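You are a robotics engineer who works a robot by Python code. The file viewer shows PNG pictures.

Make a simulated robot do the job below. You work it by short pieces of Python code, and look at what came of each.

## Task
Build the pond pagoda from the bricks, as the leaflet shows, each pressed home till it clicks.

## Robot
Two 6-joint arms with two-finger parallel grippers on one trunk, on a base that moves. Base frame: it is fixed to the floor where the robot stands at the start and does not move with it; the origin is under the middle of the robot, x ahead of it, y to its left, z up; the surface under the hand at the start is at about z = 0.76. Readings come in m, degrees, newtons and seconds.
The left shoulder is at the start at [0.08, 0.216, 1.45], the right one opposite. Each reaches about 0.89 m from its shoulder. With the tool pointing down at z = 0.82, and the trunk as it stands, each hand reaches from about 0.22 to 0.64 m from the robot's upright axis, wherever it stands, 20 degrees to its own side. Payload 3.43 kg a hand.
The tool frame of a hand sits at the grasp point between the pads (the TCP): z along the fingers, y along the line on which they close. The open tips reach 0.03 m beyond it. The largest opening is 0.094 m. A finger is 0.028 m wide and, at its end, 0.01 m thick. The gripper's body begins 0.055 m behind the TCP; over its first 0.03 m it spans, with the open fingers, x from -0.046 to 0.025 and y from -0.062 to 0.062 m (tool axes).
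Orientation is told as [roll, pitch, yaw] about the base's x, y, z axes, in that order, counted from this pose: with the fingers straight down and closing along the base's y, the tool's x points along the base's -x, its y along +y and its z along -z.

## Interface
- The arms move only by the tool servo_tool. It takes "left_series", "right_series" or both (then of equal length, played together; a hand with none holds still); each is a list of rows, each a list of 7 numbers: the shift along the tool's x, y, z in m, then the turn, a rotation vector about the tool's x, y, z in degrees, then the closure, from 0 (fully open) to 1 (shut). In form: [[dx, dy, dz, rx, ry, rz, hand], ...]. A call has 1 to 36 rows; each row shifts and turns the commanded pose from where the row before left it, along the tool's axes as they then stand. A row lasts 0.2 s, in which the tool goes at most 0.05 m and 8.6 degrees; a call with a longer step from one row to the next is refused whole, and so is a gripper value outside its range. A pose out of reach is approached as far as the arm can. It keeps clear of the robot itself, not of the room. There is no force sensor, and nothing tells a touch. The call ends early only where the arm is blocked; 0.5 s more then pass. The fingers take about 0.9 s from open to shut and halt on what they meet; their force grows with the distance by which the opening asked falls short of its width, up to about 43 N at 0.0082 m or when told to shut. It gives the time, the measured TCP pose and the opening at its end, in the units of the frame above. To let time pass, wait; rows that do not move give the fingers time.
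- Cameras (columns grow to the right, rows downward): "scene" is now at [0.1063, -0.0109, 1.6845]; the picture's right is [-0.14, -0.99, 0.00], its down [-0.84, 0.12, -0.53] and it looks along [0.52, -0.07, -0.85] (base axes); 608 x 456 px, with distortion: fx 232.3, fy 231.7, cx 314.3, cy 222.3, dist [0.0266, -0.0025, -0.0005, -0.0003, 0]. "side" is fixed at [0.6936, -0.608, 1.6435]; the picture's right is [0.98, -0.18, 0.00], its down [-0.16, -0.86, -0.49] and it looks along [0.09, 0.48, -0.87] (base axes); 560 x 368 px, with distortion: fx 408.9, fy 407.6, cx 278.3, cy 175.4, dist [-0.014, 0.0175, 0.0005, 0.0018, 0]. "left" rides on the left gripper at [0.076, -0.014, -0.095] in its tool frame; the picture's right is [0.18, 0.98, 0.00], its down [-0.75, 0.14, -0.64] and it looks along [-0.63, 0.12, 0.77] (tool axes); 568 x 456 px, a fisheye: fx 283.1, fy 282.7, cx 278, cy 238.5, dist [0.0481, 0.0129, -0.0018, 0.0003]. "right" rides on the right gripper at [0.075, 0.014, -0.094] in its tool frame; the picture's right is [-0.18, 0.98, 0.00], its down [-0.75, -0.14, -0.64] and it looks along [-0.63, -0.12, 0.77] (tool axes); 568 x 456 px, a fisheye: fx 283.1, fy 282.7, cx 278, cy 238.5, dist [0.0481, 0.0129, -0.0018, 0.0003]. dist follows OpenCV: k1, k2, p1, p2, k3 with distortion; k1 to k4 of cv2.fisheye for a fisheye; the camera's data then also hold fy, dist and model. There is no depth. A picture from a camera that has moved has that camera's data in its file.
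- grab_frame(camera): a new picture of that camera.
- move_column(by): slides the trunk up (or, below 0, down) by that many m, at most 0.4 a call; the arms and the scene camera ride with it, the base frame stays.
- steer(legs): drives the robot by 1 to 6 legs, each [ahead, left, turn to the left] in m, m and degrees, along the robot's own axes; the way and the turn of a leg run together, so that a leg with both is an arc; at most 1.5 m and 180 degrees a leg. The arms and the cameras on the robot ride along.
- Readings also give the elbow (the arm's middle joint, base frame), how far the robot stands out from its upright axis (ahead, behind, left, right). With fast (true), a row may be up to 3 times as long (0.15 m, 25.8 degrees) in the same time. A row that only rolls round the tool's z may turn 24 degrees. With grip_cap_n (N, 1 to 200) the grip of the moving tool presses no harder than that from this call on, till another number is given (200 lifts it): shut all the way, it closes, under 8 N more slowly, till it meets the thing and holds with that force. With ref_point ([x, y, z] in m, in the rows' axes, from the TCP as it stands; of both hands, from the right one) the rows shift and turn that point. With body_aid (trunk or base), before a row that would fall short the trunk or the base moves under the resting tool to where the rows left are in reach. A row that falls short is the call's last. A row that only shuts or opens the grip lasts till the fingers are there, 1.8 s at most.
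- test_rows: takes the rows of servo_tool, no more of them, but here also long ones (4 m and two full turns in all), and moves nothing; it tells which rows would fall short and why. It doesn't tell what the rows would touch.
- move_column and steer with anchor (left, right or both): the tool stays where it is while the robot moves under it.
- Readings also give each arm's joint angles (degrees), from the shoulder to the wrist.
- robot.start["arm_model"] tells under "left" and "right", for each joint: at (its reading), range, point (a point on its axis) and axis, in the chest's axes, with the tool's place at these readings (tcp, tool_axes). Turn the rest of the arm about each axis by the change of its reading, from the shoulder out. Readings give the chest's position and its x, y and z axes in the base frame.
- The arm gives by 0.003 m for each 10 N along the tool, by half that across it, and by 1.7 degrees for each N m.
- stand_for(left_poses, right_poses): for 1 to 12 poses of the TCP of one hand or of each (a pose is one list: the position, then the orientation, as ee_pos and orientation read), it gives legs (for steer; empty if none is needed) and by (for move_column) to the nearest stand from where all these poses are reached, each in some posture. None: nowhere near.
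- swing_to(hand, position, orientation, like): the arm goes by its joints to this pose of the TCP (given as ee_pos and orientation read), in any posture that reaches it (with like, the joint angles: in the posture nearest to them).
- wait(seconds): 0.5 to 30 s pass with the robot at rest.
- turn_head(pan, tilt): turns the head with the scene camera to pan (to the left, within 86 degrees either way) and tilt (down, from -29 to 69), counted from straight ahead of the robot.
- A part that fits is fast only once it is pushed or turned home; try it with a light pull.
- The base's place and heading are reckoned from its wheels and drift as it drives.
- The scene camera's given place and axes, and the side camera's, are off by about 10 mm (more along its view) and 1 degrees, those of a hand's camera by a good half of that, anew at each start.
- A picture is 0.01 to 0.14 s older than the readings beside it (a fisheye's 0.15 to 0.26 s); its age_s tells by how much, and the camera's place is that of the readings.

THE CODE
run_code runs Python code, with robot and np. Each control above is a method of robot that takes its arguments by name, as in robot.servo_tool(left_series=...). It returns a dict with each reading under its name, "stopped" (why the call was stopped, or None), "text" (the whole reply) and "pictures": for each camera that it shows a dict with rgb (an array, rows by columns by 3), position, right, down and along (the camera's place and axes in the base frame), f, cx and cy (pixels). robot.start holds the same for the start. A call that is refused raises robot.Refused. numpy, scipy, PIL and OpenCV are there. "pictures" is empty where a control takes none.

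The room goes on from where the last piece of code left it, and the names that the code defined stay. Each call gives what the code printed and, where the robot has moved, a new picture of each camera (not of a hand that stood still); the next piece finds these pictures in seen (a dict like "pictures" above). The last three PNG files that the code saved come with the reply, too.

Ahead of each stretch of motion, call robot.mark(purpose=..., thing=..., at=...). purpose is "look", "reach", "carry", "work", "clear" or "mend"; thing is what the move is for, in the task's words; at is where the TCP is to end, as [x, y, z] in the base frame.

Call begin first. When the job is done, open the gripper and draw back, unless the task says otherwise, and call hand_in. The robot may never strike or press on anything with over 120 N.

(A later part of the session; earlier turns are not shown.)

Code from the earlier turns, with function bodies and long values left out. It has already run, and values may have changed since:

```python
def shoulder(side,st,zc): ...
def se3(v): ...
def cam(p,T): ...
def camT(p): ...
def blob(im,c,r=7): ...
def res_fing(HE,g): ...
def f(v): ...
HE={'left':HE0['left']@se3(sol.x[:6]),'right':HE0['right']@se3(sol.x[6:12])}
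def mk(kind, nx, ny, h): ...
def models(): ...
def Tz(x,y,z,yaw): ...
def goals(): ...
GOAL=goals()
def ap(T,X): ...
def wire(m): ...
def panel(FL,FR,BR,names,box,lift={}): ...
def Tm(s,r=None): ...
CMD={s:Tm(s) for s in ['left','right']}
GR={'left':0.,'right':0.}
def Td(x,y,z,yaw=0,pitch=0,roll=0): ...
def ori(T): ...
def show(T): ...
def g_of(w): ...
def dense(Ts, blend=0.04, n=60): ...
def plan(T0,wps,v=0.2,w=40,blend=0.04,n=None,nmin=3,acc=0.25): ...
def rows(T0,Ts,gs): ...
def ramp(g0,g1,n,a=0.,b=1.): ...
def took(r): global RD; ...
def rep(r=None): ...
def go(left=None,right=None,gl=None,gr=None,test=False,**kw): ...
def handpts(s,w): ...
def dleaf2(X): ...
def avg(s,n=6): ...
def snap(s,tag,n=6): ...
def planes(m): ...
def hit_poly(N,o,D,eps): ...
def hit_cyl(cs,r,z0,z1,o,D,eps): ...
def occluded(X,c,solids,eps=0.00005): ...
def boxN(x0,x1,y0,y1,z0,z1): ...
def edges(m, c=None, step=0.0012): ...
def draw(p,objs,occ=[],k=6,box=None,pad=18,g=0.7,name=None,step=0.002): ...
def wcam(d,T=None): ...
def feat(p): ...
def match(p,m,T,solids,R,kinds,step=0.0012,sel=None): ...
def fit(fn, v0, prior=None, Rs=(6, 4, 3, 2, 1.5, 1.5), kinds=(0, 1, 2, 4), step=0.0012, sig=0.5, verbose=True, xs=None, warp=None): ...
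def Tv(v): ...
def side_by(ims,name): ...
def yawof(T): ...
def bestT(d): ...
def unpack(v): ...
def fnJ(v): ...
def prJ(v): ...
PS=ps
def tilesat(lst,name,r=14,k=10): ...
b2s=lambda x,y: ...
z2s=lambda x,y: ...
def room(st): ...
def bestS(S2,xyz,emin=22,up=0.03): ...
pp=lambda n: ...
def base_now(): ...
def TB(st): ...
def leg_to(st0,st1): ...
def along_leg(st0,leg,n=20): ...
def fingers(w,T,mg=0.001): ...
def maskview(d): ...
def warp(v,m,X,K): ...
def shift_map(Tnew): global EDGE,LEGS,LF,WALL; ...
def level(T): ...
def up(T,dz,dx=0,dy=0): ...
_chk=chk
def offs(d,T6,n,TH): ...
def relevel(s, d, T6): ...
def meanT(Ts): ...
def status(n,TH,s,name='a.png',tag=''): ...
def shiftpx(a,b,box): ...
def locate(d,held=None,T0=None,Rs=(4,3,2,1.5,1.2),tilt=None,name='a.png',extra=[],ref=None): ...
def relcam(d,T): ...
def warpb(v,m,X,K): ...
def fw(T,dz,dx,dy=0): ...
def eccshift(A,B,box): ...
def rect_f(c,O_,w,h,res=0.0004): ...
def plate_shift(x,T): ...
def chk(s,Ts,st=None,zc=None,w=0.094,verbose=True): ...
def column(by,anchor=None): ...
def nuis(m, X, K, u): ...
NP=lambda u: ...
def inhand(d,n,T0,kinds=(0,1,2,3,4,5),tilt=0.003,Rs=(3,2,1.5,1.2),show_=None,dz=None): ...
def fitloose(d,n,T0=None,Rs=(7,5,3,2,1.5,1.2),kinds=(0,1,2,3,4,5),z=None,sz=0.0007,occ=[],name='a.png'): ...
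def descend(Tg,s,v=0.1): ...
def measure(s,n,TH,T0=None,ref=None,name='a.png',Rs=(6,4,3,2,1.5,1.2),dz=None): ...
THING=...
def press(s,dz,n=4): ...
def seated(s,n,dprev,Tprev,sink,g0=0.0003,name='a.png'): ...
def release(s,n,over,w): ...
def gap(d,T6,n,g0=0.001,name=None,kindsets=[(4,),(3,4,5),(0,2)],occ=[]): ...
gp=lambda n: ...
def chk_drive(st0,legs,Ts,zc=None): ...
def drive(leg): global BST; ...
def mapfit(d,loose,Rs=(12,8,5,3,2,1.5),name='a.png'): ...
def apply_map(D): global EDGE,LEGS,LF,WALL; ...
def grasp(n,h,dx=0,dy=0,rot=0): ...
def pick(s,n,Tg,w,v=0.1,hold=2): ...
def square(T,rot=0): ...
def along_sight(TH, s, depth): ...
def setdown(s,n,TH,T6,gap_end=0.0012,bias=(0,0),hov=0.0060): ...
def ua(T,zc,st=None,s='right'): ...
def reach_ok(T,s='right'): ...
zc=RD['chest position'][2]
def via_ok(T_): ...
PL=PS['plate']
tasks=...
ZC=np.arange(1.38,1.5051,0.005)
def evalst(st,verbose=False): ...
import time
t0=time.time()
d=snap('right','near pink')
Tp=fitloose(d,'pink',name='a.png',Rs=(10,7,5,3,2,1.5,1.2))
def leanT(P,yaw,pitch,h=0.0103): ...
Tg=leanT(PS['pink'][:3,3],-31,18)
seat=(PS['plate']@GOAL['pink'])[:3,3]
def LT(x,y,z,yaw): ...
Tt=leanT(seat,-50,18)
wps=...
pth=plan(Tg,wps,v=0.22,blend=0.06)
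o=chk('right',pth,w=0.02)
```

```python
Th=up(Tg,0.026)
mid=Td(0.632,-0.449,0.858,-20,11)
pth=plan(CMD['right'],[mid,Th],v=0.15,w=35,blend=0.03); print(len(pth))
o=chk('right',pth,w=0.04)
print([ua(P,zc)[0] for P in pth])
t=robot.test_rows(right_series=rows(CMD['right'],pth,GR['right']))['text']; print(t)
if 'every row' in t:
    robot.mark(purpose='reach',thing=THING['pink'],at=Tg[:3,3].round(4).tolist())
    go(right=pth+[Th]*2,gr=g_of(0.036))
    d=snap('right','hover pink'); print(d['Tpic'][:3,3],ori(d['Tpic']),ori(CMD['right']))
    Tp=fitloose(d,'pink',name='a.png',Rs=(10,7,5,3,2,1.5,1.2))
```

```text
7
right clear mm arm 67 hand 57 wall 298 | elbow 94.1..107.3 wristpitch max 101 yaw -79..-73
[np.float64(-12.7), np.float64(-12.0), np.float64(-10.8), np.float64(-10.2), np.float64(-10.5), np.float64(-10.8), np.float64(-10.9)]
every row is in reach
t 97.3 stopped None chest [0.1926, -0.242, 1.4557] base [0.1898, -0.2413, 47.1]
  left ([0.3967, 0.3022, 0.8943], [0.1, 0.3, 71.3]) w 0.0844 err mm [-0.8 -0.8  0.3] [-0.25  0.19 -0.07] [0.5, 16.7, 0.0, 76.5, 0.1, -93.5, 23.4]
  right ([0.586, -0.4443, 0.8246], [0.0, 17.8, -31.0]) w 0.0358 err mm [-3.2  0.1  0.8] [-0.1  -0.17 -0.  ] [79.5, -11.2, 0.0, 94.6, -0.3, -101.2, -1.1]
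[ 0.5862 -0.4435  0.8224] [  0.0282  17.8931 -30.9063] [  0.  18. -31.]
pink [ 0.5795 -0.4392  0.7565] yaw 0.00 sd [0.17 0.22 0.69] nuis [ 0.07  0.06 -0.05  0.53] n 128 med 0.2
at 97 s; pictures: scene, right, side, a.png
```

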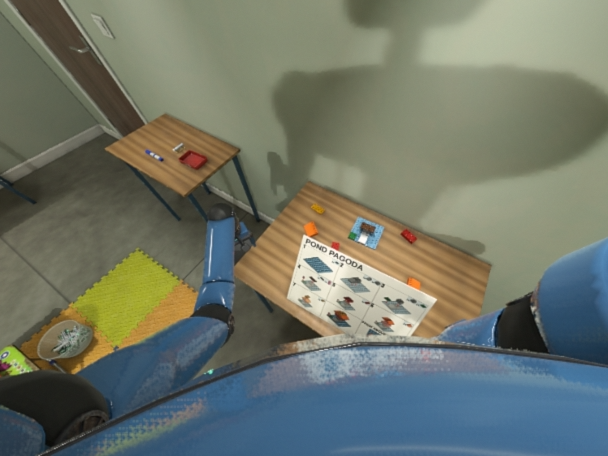

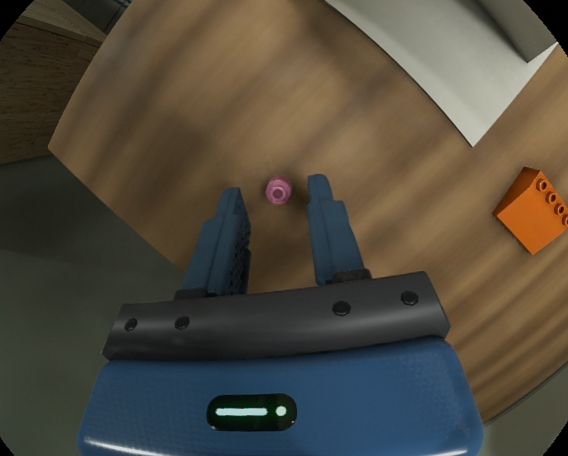

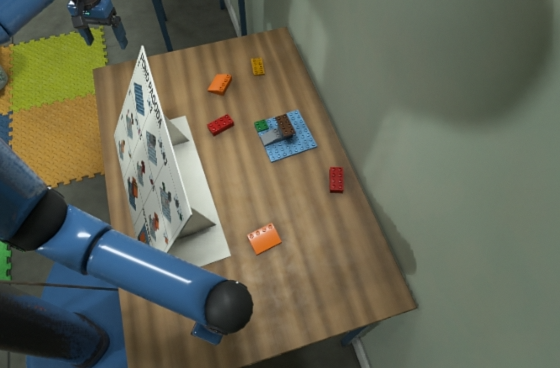

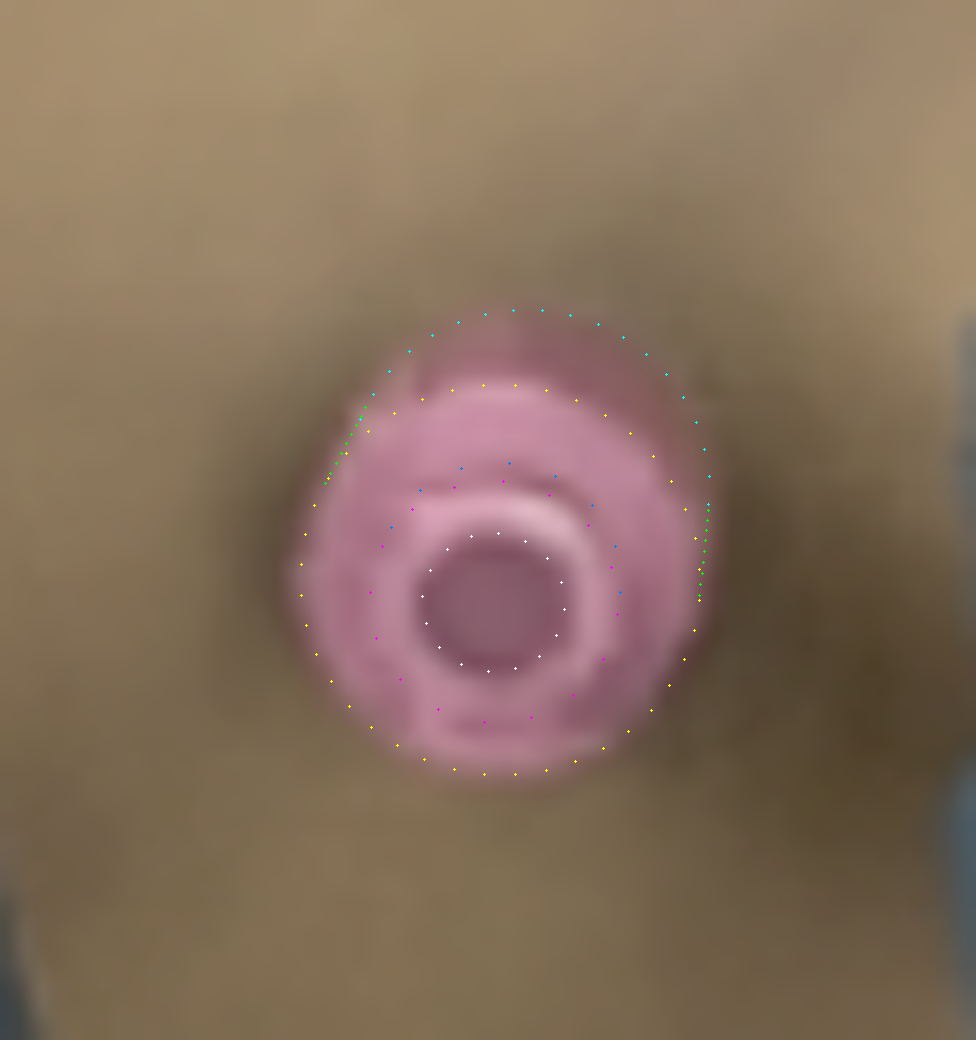

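```python
To=fitloose(d,'orB',name=None,Rs=(10,7,5,3,2,1.5,1.2),sz=0.005)
PS['pink']=Tz(0.5795,-0.4392,0.7563,0)
Tg=leanT(PS['pink'][:3,3],-31,18)
pth=plan(CMD['right'],[up(Tg,0.014),Tg],v=0.08,blend=0.01)
go(right=pth+[Tg]*3,gr=[GR['right']]*(len(pth)-2)+[g_of(0.032),g_of(0.028),g_of(0.024),g_of(0.02),g_of(0.004)])
d=snap('right','gripped pink'); THg=inhand(d,'pink',np.linalg.inv(Tg)@PS['pink'],show_='b.png',dz=0.001)
print((np.linalg.inv(Tg)@PS['pink'])[:3,3]*1000)
```

```text
orB [ 0.7209 -0.2887  0.7563] yaw 107.75 sd [1.28 0.99 1.46] nuis [-0.03 -0.   -0.1   0.82] n 399 med 0.37
t 99.2 stopped None chest [0.1922, -0.2418, 1.4557] base [0.1898, -0.2413, 47.1]
  left ([0.3965, 0.3023, 0.8943], [0.0, 0.3, 71.3]) w 0.0844 err mm [-1.  -0.7  0.3] [-0.28  0.1  -0.07] [0.5, 16.7, 0.0, 76.5, 0.1, -93.5, 23.4]
  right ([0.5862, -0.4437, 0.7991], [-0.1, 17.8, -31.0]) w 0.0142 err mm [-2.   0.7  1.3] [-0.18 -0.12  0.03] [79.2, -10.2, 0.0, 89.0, -0.3, -96.6, -0.9]
in hand pink [-3.05 -0.1  42.65] rot [ -9.5  -15.36  32.28] sd [0.24 0.32 0.98] nuis [ 0.01  0.04 -0.07  0.51] n 85 med 0.20
[-3.1829 -0.     42.5959]
at 99 s; pictures: scene, right, side, b.png
```

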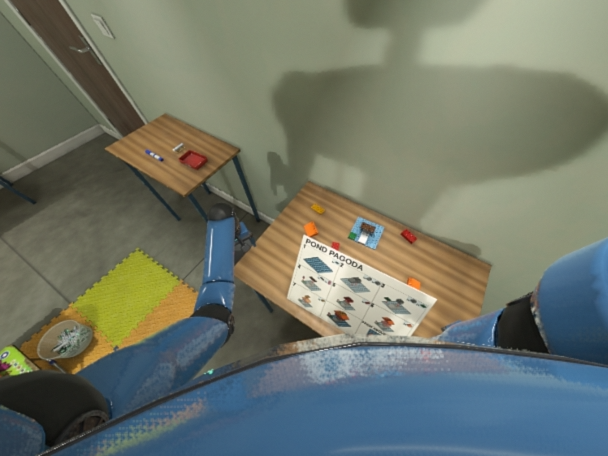

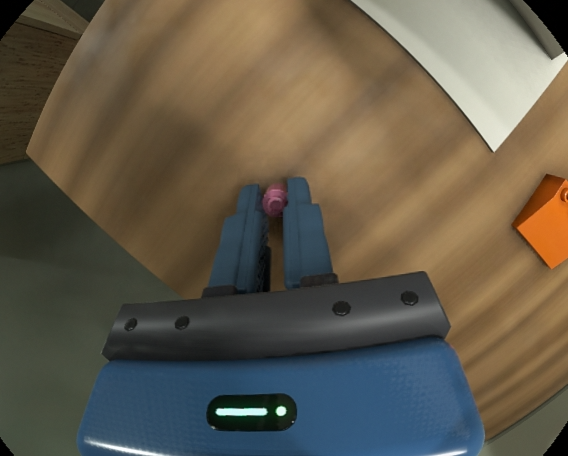

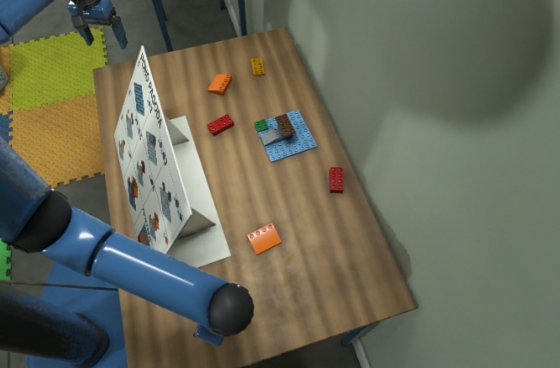

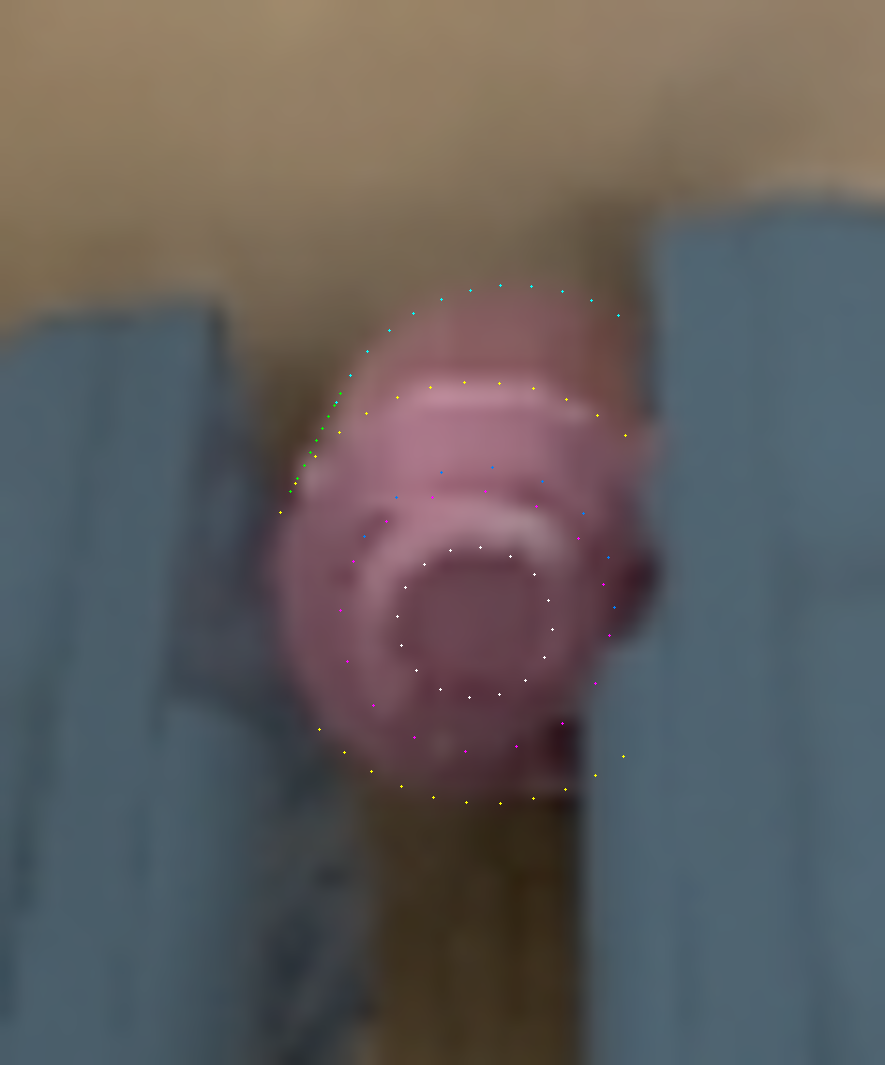

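```python
Tt=Td(0,0,0,-53,18); Tt[:3,3]=seat-Tt[:3,:3]@THg[:3,3]
wps=[up(Tg,0.03,0.005,-0.003),LT(0.71,-0.445,0.865,-31),LT(0.82,-0.34,0.893,-31),LT(0.82,-0.16,0.90,-38),LT(0.772,-0.02,0.885,-50),up(Tt,0.035),up(Tt,0.009)]
pth=plan(Tg,wps,v=0.22,blend=0.06); print(len(pth))
o=chk('right',pth+[up(Tt,-0.006)],w=0.02)
t=robot.test_rows(right_series=rows(CMD['right'],pth+[up(Tt,-0.006)],GR['right']))['text']; print(t)
if 'every row' in t and o[:,:3].min()>0.02:
    robot.mark(purpose='carry',thing=THING['pink'],at=Tt[:3,3].round(4).tolist())
    go(right=pth+[pth[-1]]*3)
    d=snap('right','place pink'); TH=inhand(d,'pink',THg,dz=0.001,show_='b.png')
    T6=locate(d,('pink',TH),Rs=(10,7,5,3,2,1.5,1.2)); offs(d,T6,'pink',TH)
```

```text
19
right clear mm arm 24 hand 57 wall 74 | elbow 29.0..92.7 wristpitch max 108 yaw -79..-10
every row is in reach
t 103.7 stopped None chest [0.1925, -0.2418, 1.4557] base [0.1898, -0.2413, 47.1]
  left ([0.3966, 0.3023, 0.8942], [0.1, 0.3, 71.3]) w 0.0844 err mm [-0.9 -0.7  0.2] [-0.25  0.19 -0.07] [0.5, 16.7, 0.0, 76.5, 0.1, -93.5, 23.4]
  right ([0.7645, 0.0249, 0.8185], [0.0, 17.7, -52.9]) w 0.0142 err mm [-0.8  0.3 -0.3] [-0.24 -0.18  0.1 ] [9.6, 30.3, 0.0, 38.9, 18.9, -69.9, 84.0]
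in hand pink [-3.3   0.06 42.59] rot [ -9.49 -15.36  32.28] sd [0.25 0.33 0.98] nuis [-0.04  0.03 -0.04  0.46] n 87 med 0.37
fit [(0, 0, 605, 0.21), (0, 1, 8, 0.22), (0, 2, 2, 0.15), (0, 3, 40, 0.43)]
plate [ 0.8246 -0.0132  0.7554] yaw 11.43 tilt [-0.04 -0.11] sd [0.35 0.25 0.81]
brick rel. to its seat mm [1.11 1.85 9.22] deg [ -0.02   0.12 -33.43]
at 104 s; pictures: scene, right, side, b.png, a.png
```

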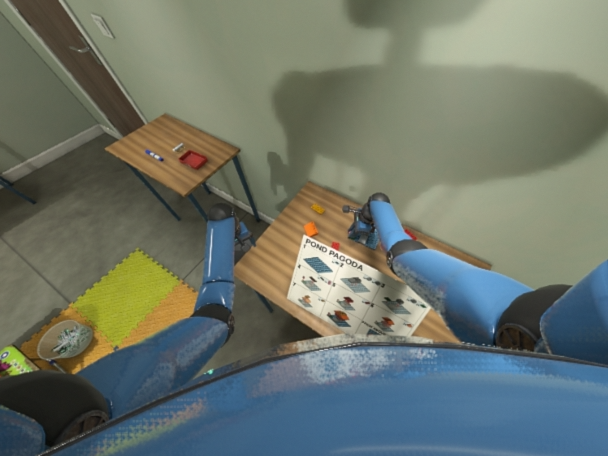

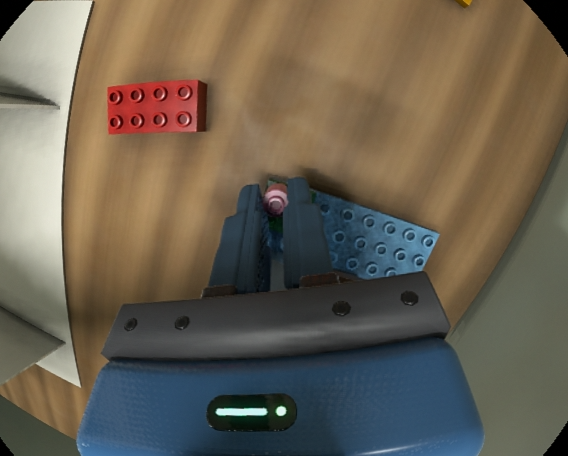

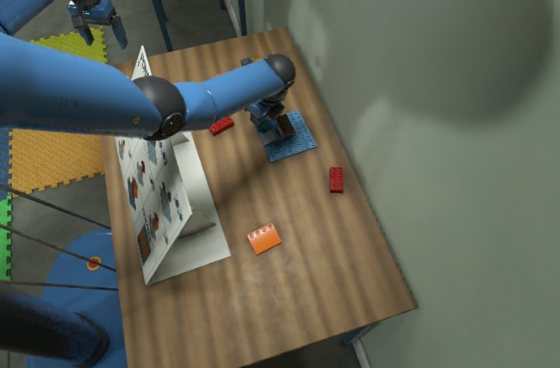

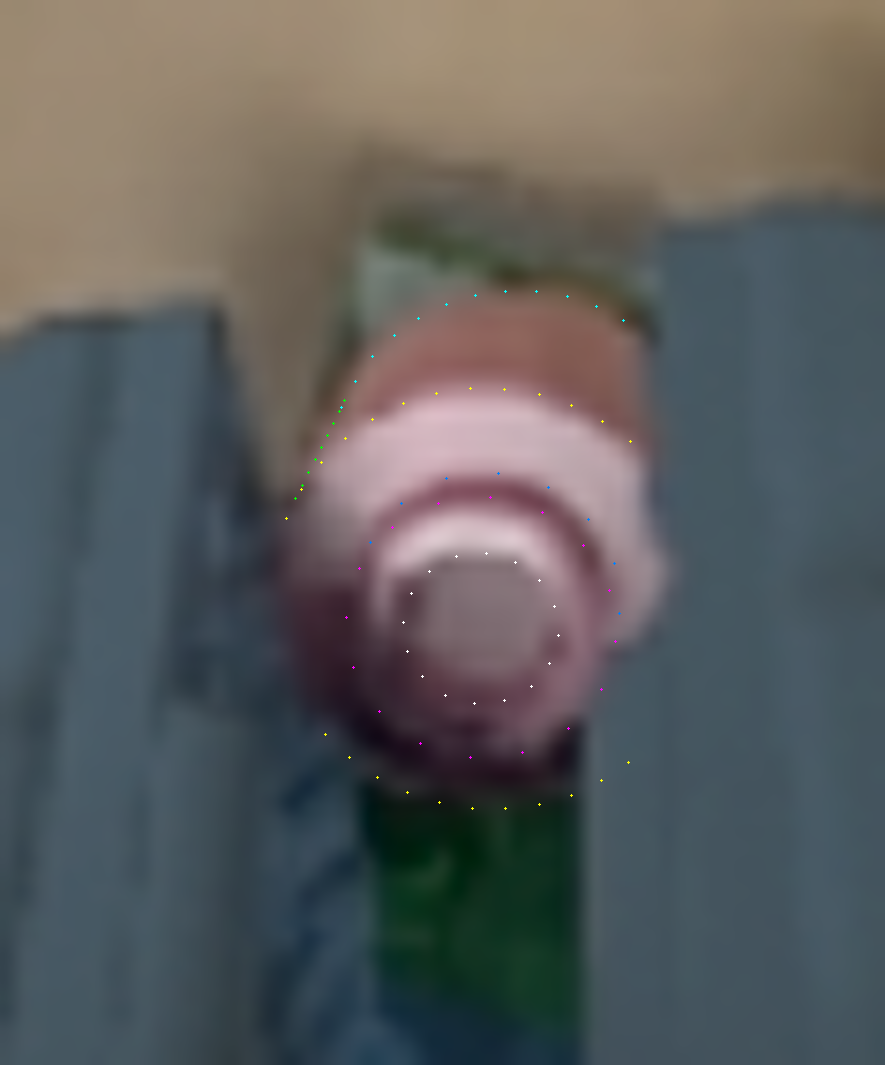

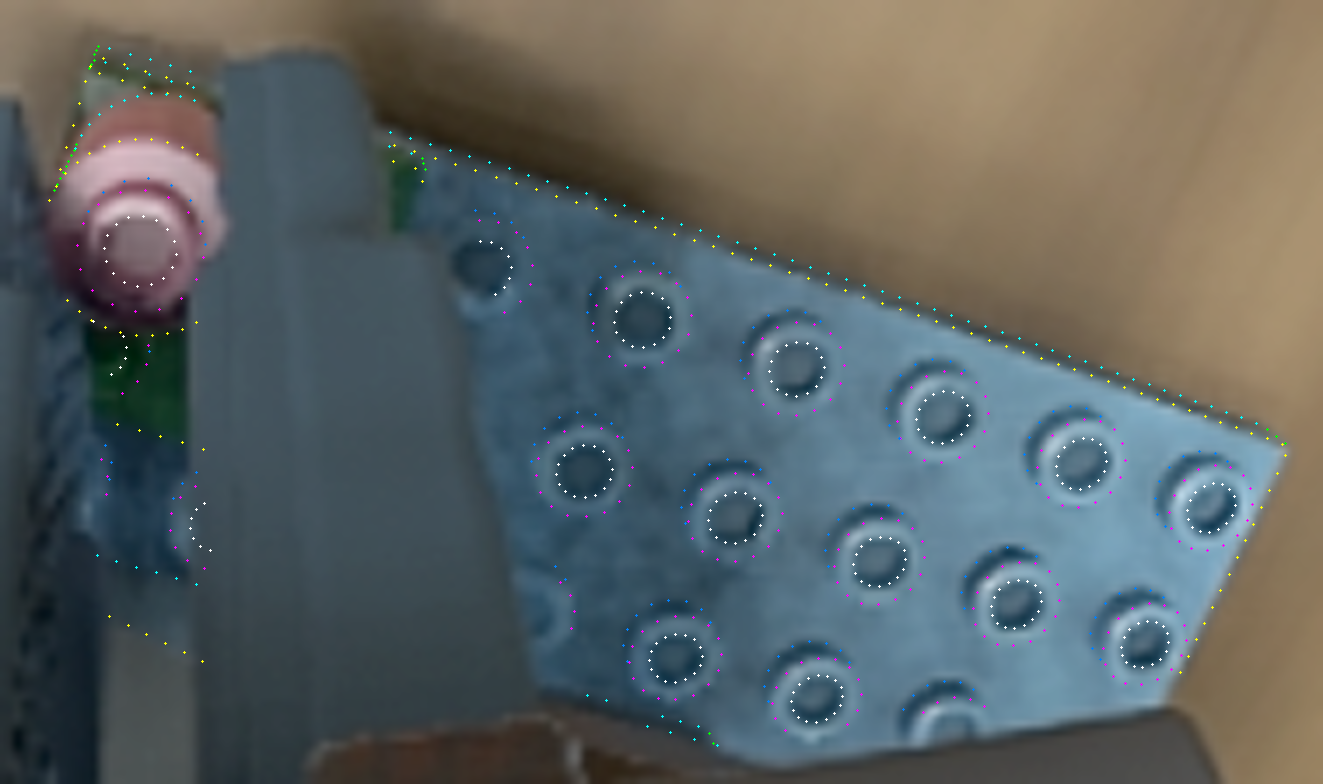

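```python
THu=THg.copy(); THu[:3,3]=[-0.00315,-0.0001,0.0426]
for tl in (0.02,0.004,0.001):
    T6_=locate(d,('pink',THu),T0=Tz(*T6[:3,3],yawof(T6)),Rs=(3,2,1.5,1.2),tilt=tl,name=None); offs(d,T6_,'pink',THu)
Ta=fitloose(d,'redA',name='b.png',sz=0.005,Rs=(10,7,5,3,2,1.5,1.2))
d2=snap('right','place pink',n=10)
T6_=locate(d2,('pink',THu),T0=Tz(*T6[:3,3],yawof(T6)),Rs=(3,2,1.5,1.2),tilt=0.004,name=None); offs(d2,T6_,'pink',THu)
```

```text
fit [(0, 0, 606, 0.22), (0, 1, 8, 0.23), (0, 2, 2, 0.12), (0, 3, 38, 0.41)]
plate [ 0.8246 -0.0132  0.7554] yaw 11.44 tilt [-0.03 -0.12] sd [0.35 0.25 0.82]
brick rel. to its seat mm [0.93 1.92 9.23] deg [ -0.04   0.11 -33.44]
fit [(0, 0, 610, 0.22), (0, 1, 8, 0.26), (0, 2, 2, 0.16), (0, 3, 39, 0.4)]
plate [ 0.8246 -0.0132  0.7554] yaw 11.42 tilt [-0.   -0.02] sd [0.26 0.17 0.52]
brick rel. to its seat mm [0.89 1.9  9.08] deg [ -0.01   0.01 -33.42]
fit [(0, 0, 610, 0.22), (0, 1, 8, 0.24), (0, 2, 2, 0.14), (0, 3, 38, 0.42)]
plate [ 0.8245 -0.0132  0.7555] yaw 11.42 tilt [ 0. -0.] sd [0.24 0.16 0.46]
brick rel. to its seat mm [0.91 1.87 9.01] deg [  0.    -0.   -33.42]
redA [0.662  0.0463 0.7564] yaw 23.88 sd [0.46 0.15 0.89] nuis [-0.04  0.17 -0.07  0.62] n 540 med 0.22
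fit [(0, 0, 608, 0.21), (0, 1, 8, 0.2), (0, 2, 2, 0.15), (0, 3, 39, 0.38)]
plate [ 0.8245 -0.0132  0.7555] yaw 11.43 tilt [ 0.   -0.01] sd [0.25 0.17 0.51]
brick rel. to its seat mm [0.93 1.9  9.01] deg [ -0.01   0.01 -33.43]
at 104 s; pictures: b.png
```

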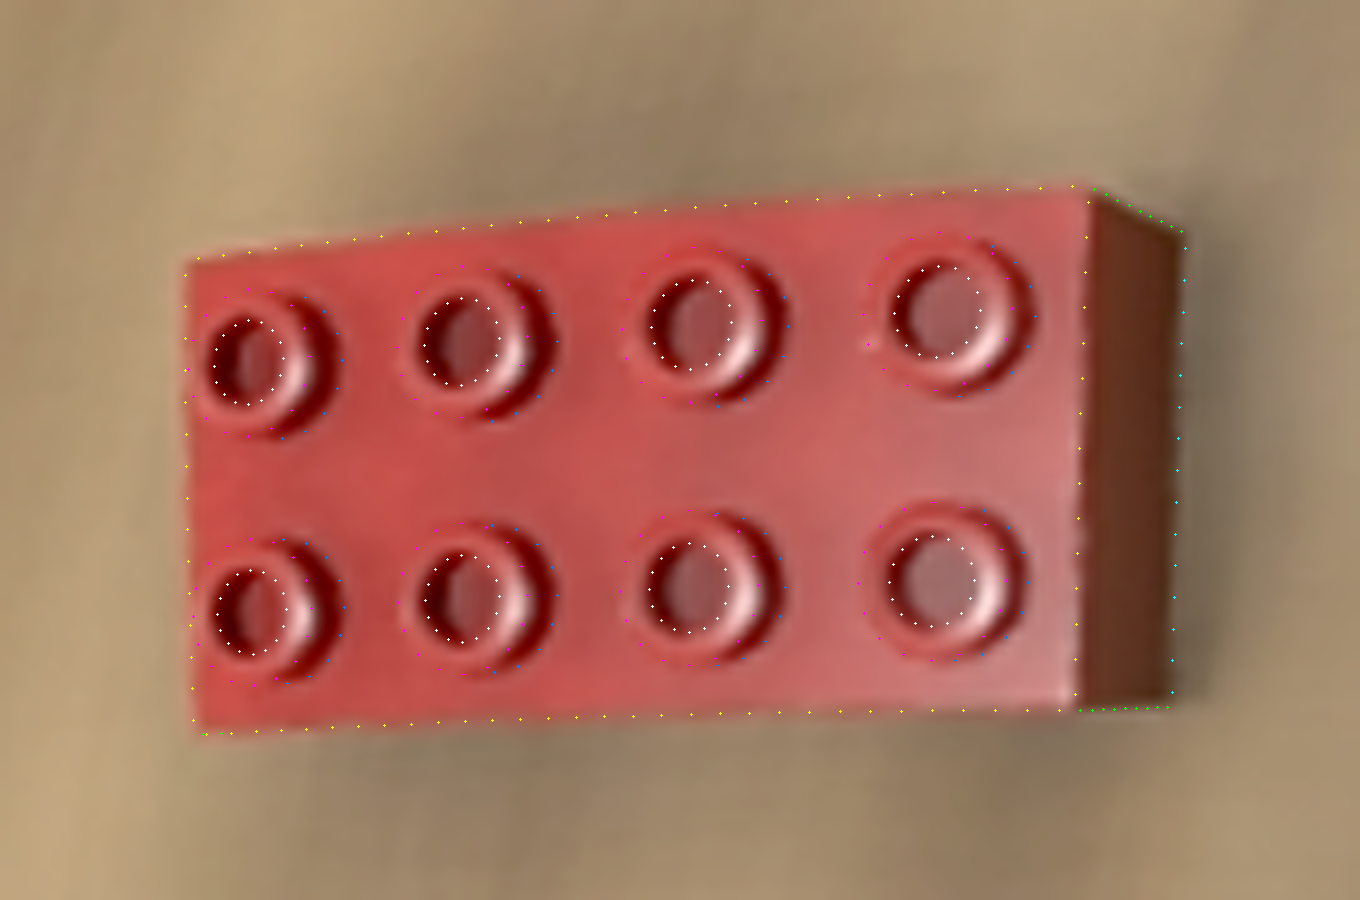

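```python
PS['redA']=Tz(0.662,0.0463,0.7562,23.9)
d0,T60=d2,T6_
def setdown2(s,n,TH,T6,gap_end=0.0012,hov=0.006):
    Tt=CMD[s].copy(); Tt[:3,3]=(T6@GOAL[n])[:3,3]-Tt[:3,:3]@TH[:3,3]
    g=(np.linalg.inv(T6@GOAL[n])@CMD[s]@TH)[2,3]; hov=min(hov,g)
    seq=[up(Tt,(g+hov)/2+0.0004),up(Tt,hov),up(Tt,hov-0.0006),up(Tt,hov-0.0016),up(Tt,(hov+gap_end)/2-0.0008),up(Tt,gap_end),up(Tt,gap_end),up(Tt,gap_end)]
    robot.mark(purpose='work',thing=THING[n],at=Tt[:3,3].round(4).tolist())
    go(**{s:seq}); return Tt
Tt=setdown2('right','pink',THu,T60,gap_end=0.0018)
d=snap('right','place pink',n=8); TH2=inhand(d,'pink',THu,dz=0.001,show_='b.png')
T6=locate(d,('pink',THu),ref=(d0,T60),Rs=(6,4,3,2,1.5,1.2),tilt=0.002); offs(d,T6,'pink',THu)
```

```text
t 105.4 stopped None chest [0.1916, -0.2432, 1.4559] base [0.1897, -0.2413, 47.1]
  left ([0.3949, 0.3007, 0.896], [0.0, 0.3, 71.3]) w 0.0844 err mm [-2.6 -2.3  2. ] [-0.28  0.1  -0.07] [0.5, 16.7, 0.0, 76.5, 0.1, -93.5, 23.4]
  right ([0.7641, 0.0241, 0.816], [0.2, 18.0, -52.9]) w 0.0142 err mm [-0.6  1.6  4.4] [ 0.11 -0.15  0.04] [10.0, 31.1, 0.0, 36.8, 19.3, -69.0, 83.0]
in hand pink [-3.29  0.05 42.56] rot [ -9.49 -15.36  32.28] sd [0.25 0.33 0.98] nuis [-0.02  0.04 -0.04  0.47] n 83 med 0.31
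fit [(0, 0, 639, 0.22), (0, 1, 7, 0.3), (0, 2, 1, 0.29), (0, 3, 40, 0.53), (0, 5, 1, 0.61)]
plate [ 0.8238 -0.0125  0.7515] yaw 11.06 tilt [-0.   -0.01] sd [0.25 0.16 0.44]
brick rel. to its seat mm [ 0.24 -1.22  5.81] deg [ -0.     0.01 -33.06]
at 105 s; pictures: scene, side, b.png, a.png
```

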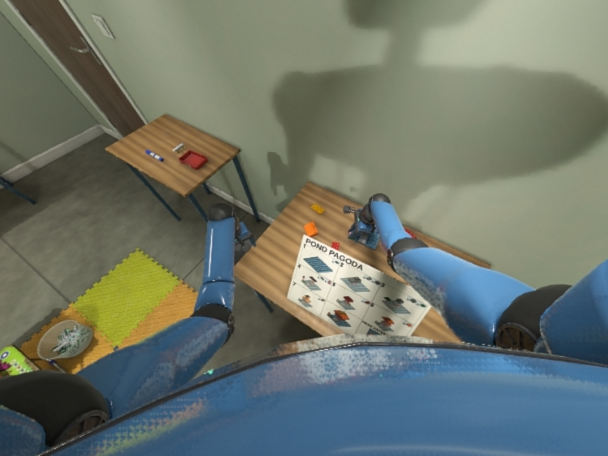

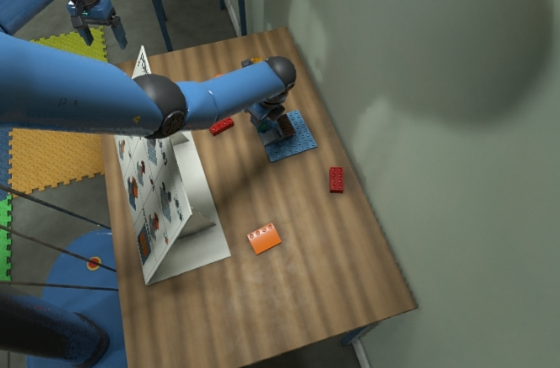

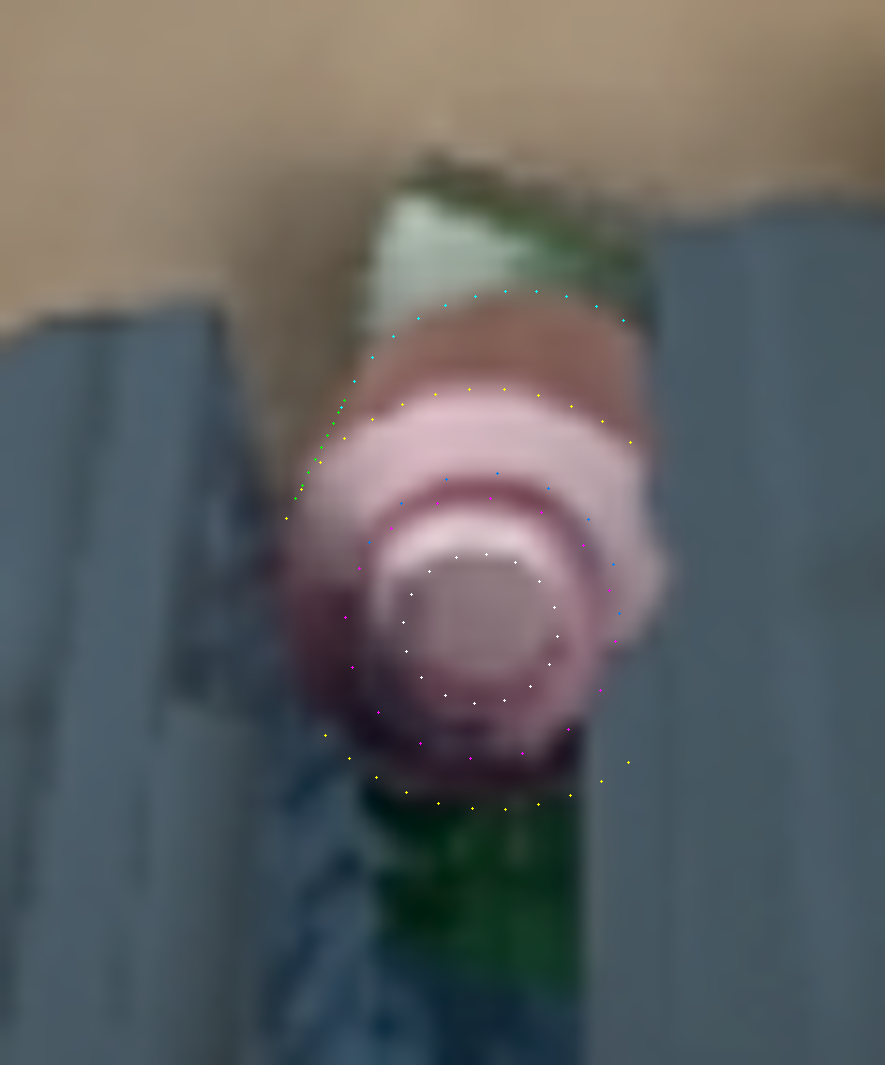

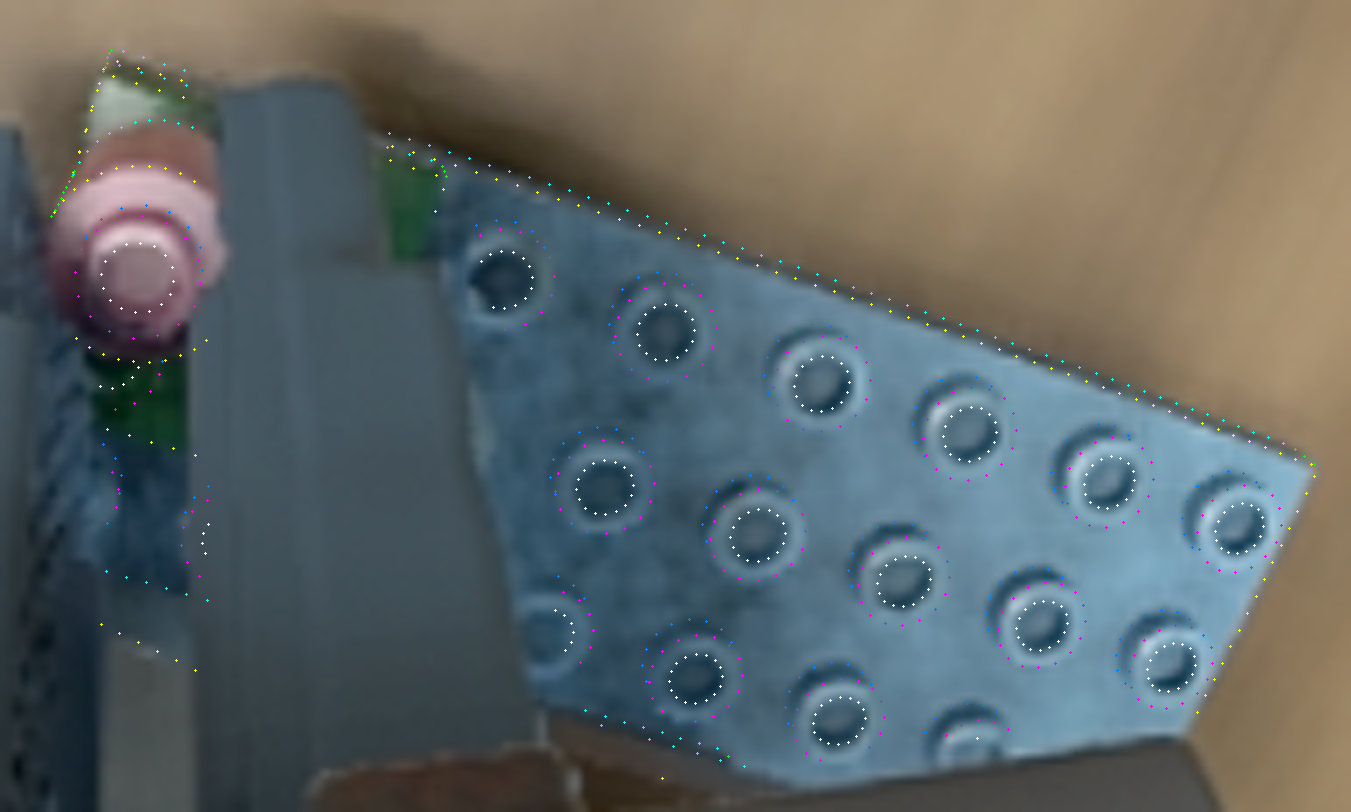

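```python
d1,T61=d,T6
TH_=THu.copy(); c_=HE['right'][:3,3]; v_=(THu[:3,3]-c_); v_/=np.linalg.norm(v_); TH_[:3,3]+=v_*0.0014; THd=TH_
offs(d,T6,'pink',THd)
c0=CMD['right'].copy(); c1=fw(c0,0.0060,-0.00025,0.0008)
robot.mark(purpose='mend',thing=THING['pink'],at=c1[:3,3].round(4).tolist())
go(right=[up(c0,0.003),up(c0,0.005),c1,c1,c1,c1,c1])
d=snap('right','place pink',n=8)
T6=locate(d,('pink',THd),ref=(d1,T61),Rs=(6,4,3,2,1.5,1.2),tilt=0.002); offs(d,T6,'pink',THd)
Ta=fitloose(d,'redA',name=None,sz=0.005); Ta1=fitloose(d1,'redA',name=None,sz=0.005,T0=up(PS['redA'],-0.004),z=0.752); Ta0=fitloose(d0,'redA',name=None,sz=0.005)
```

```text
brick rel. to its seat mm [ 0.24 -1.54  4.45] deg [ -0.     0.01 -33.06]
t 106.9 stopped None chest [0.1931, -0.2417, 1.4562] base [0.1898, -0.2413, 47.1]
  left ([0.3968, 0.3011, 0.8941], [0.1, 0.3, 71.3]) w 0.0844 err mm [-0.7 -1.9  0.1] [-0.25  0.19 -0.07] [0.5, 16.7, 0.0, 76.6, 0.1, -93.5, 23.4]
  right ([0.7627, 0.0235, 0.8187], [0.1, 17.7, -52.9]) w 0.0142 err mm [-1.6  0.2  1.1] [-0.18 -0.26  0.07] [9.8, 29.9, 0.0, 39.5, 18.9, -70.2, 83.9]
fit [(0, 0, 647, 0.23), (0, 1, 8, 0.26), (0, 2, 1, 0.3), (0, 3, 40, 0.56), (0, 5, 2, 0.57)]
plate [ 0.8242 -0.012   0.7557] yaw 11.20 tilt [-0.   -0.01] sd [0.26 0.16 0.47]
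brick rel. to its seat mm [-0.41 -1.03  6.25] deg [  0.    0.  -33.2]
redA [0.662  0.0474 0.7561] yaw 23.98 sd [0.45 0.13 0.88] nuis [-0.03  0.18 -0.06  0.6 ] n 605 med 0.24
redA [0.6616 0.047  0.7513] yaw 23.89 sd [0.46 0.13 0.87] nuis [-0.03  0.17 -0.07  0.55] n 604 med 0.24
redA [0.662  0.0463 0.7564] yaw 23.89 sd [0.46 0.15 0.89] nuis [-0.04  0.17 -0.07  0.62] n 540 med 0.21
at 107 s; pictures: scene, side, a.png
```

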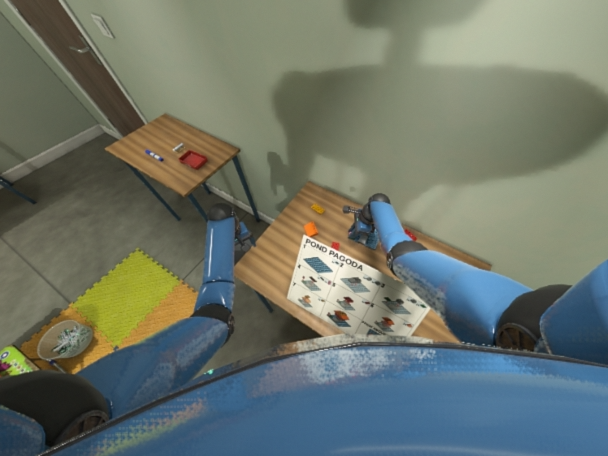

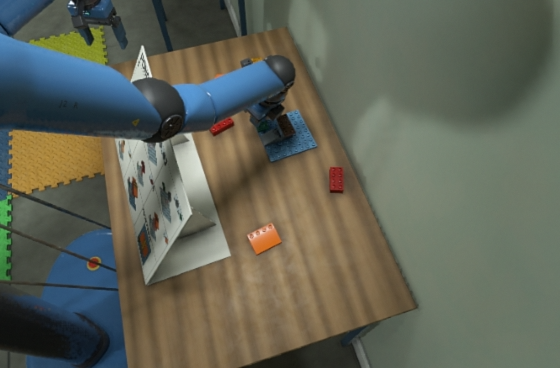

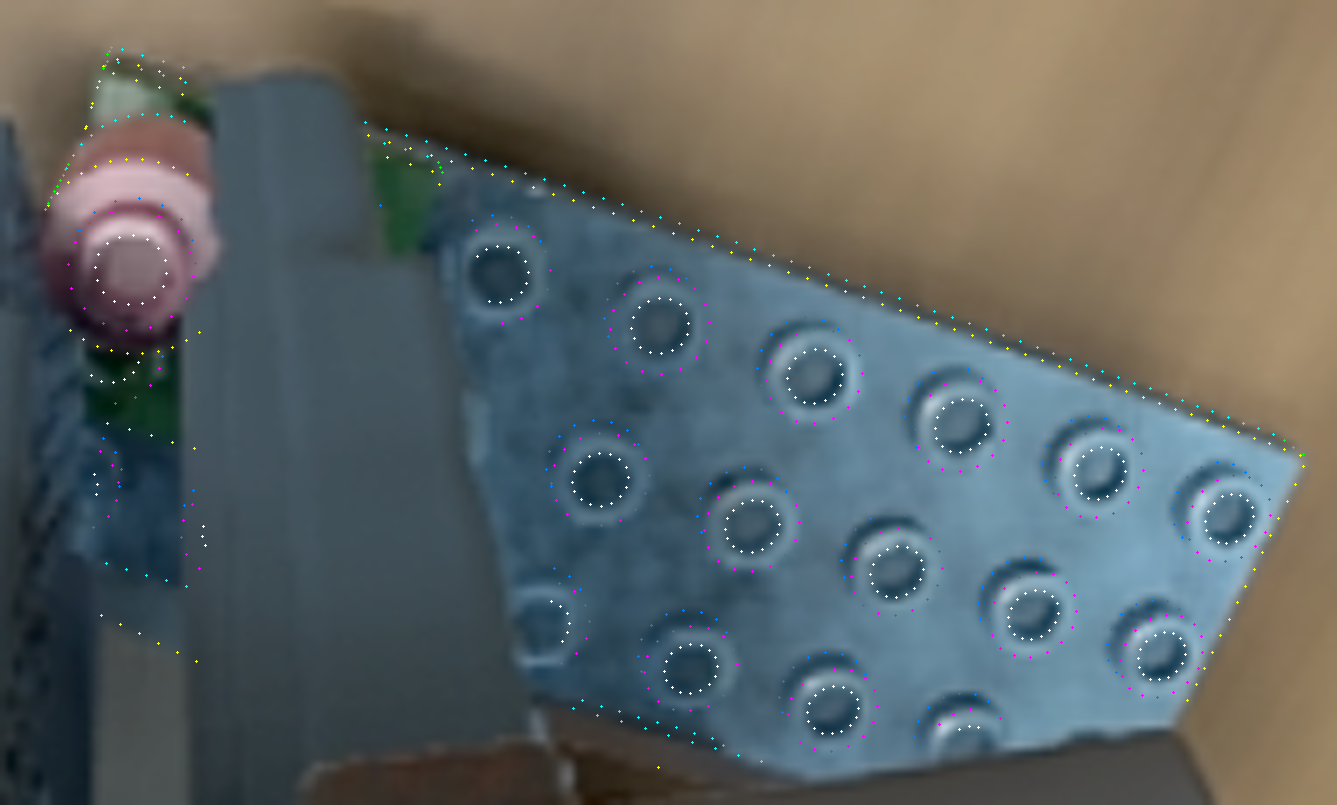

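```python
d2,T62=d,T6
Tt=CMD['right'].copy(); Tt[:3,3]=(T6@GOAL['pink'])[:3,3]-Tt[:3,:3]@THd[:3,3]
robot.mark(purpose='work',thing=THING['pink'],at=Tt[:3,3].round(4).tolist())
go(right=[up(Tt,z) for z in (0.006,0.0055,0.005,0.0044,0.0036,0.0027,0.002,0.002,0.002)])
d=snap('right','place pink',n=8)
T6=locate(d,('pink',THd),ref=(d2,T62),Rs=(6,4,3,2,1.5,1.2),tilt=0.002); offs(d,T6,'pink',THd)
Ta=fitloose(d,'redA',name=None,sz=0.005)
```

```text
t 108.8 stopped None chest [0.1926, -0.2419, 1.4562] base [0.1898, -0.2413, 47.1]
  left ([0.3965, 0.3009, 0.8942], [0.0, 0.3, 71.3]) w 0.0844 err mm [-1.  -2.1  0.2] [-0.28  0.1  -0.07] [0.5, 16.7, 0.0, 76.5, 0.1, -93.5, 23.4]
  right ([0.7633, 0.025, 0.8154], [0.0, 17.8, -52.9]) w 0.0142 err mm [-1.2  0.6  2.1] [-0.16 -0.12  0.1 ] [9.7, 31.0, 0.0, 36.8, 19.1, -68.7, 83.4]
fit [(0, 0, 616, 0.21), (0, 1, 7, 0.3), (0, 2, 1, 0.46), (0, 3, 37, 0.37)]
plate [ 0.8242 -0.0122  0.7541] yaw 11.01 tilt [-0.   -0.01] sd [0.24 0.16 0.44]
brick rel. to its seat mm [-0.1   0.02  3.58] deg [  0.     0.   -33.01]
redA [0.6619 0.0469 0.7546] yaw 23.95 sd [0.45 0.14 0.86] nuis [-0.04  0.18 -0.07  0.58] n 543 med 0.22
at 109 s; pictures: scene, right, side, a.png
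```

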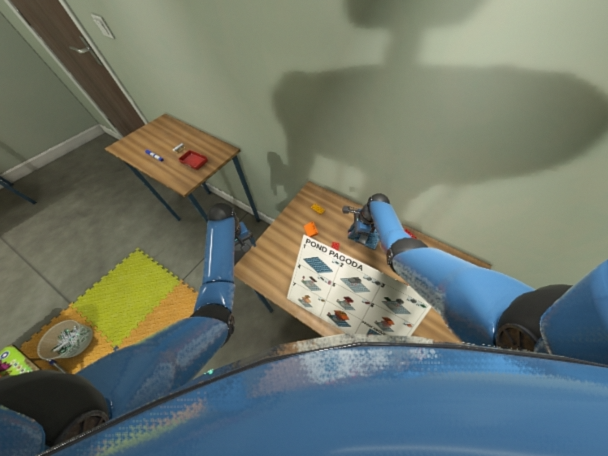

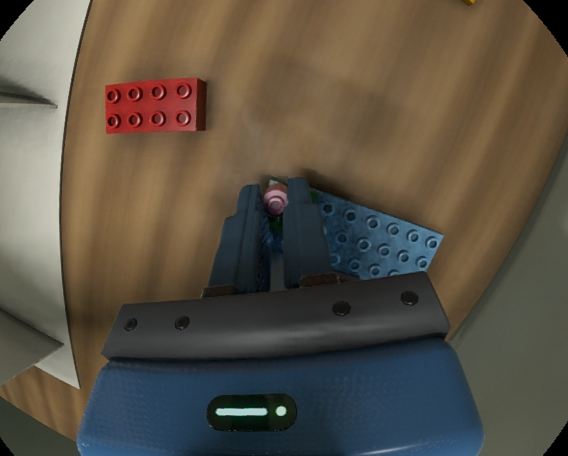

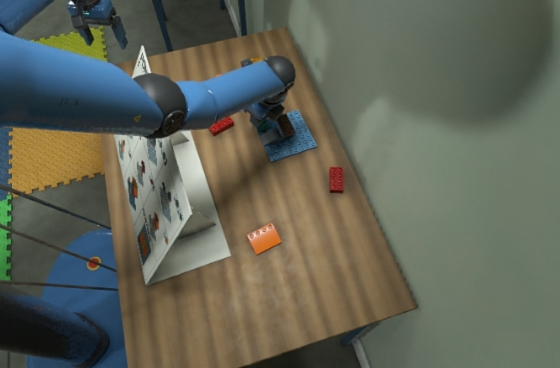

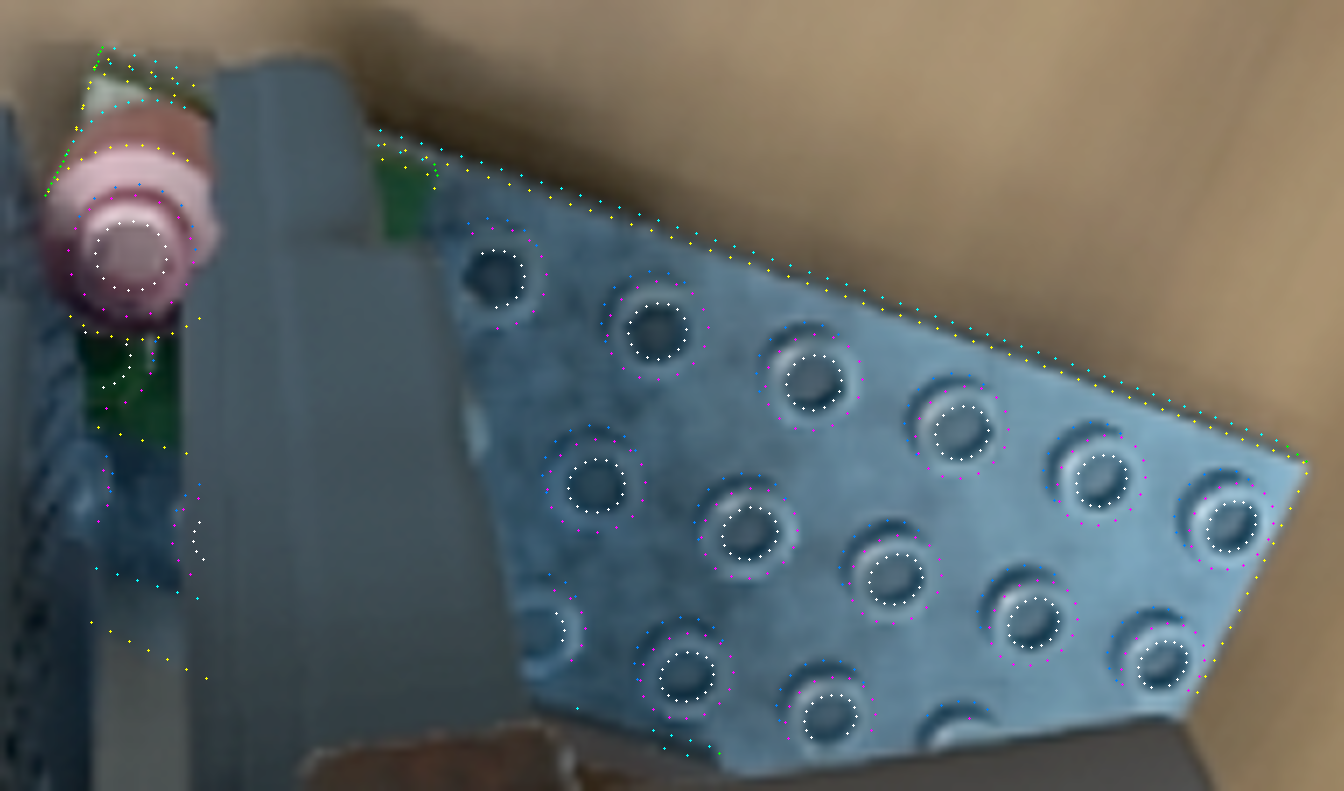

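```python
d3,T63=d,T6
c0=CMD['right'].copy()
seq=[up(c0,-0.0085*f,-0.0004*f,0.0005*f) for f in (0.25,0.55,0.85,1,1,1)]
chk('right',seq,w=0.02); print(robot.test_rows(right_series=rows(c0,seq,GR['right']))['text'])
go(right=seq)
d=snap('right','pressed pink',n=8)
T0=d['cmd']@np.linalg.inv(d3['cmd'])@up(T63,0.003)
T6=locate(d,('pink',THd),T0=T0,Rs=(6,4,3,2,1.5,1.2),tilt=0.004); offs(d,T6,'pink',THd)
TH2=inhand(d,'pink',THu,dz=0.001,show_='b.png')
```

```text
right clear mm arm 53 hand 159 wall 107 | elbow 30.0..34.2 wristpitch max 67 yaw -10..-10
every row is in reach
t 110.1 stopped None chest [0.1906, -0.244, 1.4561] base [0.1897, -0.2413, 47.1]
  left ([0.3947, 0.301, 0.8959], [-0.0, 0.2, 71.3]) w 0.0844 err mm [-2.8 -2.   1.9] [-0.19  0.06 -0.07] [0.5, 16.7, 0.0, 76.5, 0.1, -93.5, 23.4]
  right ([0.7639, 0.0251, 0.8128], [0.1, 18.0, -52.8]) w 0.0142 err mm [-0.2  0.2  8. ] [ 0.06 -0.08  0.17] [9.8, 32.7, 0.0, 32.9, 19.6, -66.7, 82.3]
fit [(0, 0, 604, 0.22), (0, 1, 6, 0.66), (0, 3, 44, 0.53)]
plate [ 0.8235 -0.0118  0.7488] yaw 10.79 tilt [-0.01  0.  ] sd [0.27 0.17 0.5 ]
brick rel. to its seat mm [-0.04 -0.1   0.38] deg [  0.01   0.   -32.79]
in hand pink [-3.34 -0.04 42.54] rot [ -9.5  -15.36  32.28] sd [0.25 0.31 0.98] nuis [-0.01  0.05 -0.02  0.49] n 86 med 0.27
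at 110 s; pictures: scene, right, side, a.png, b.png
```

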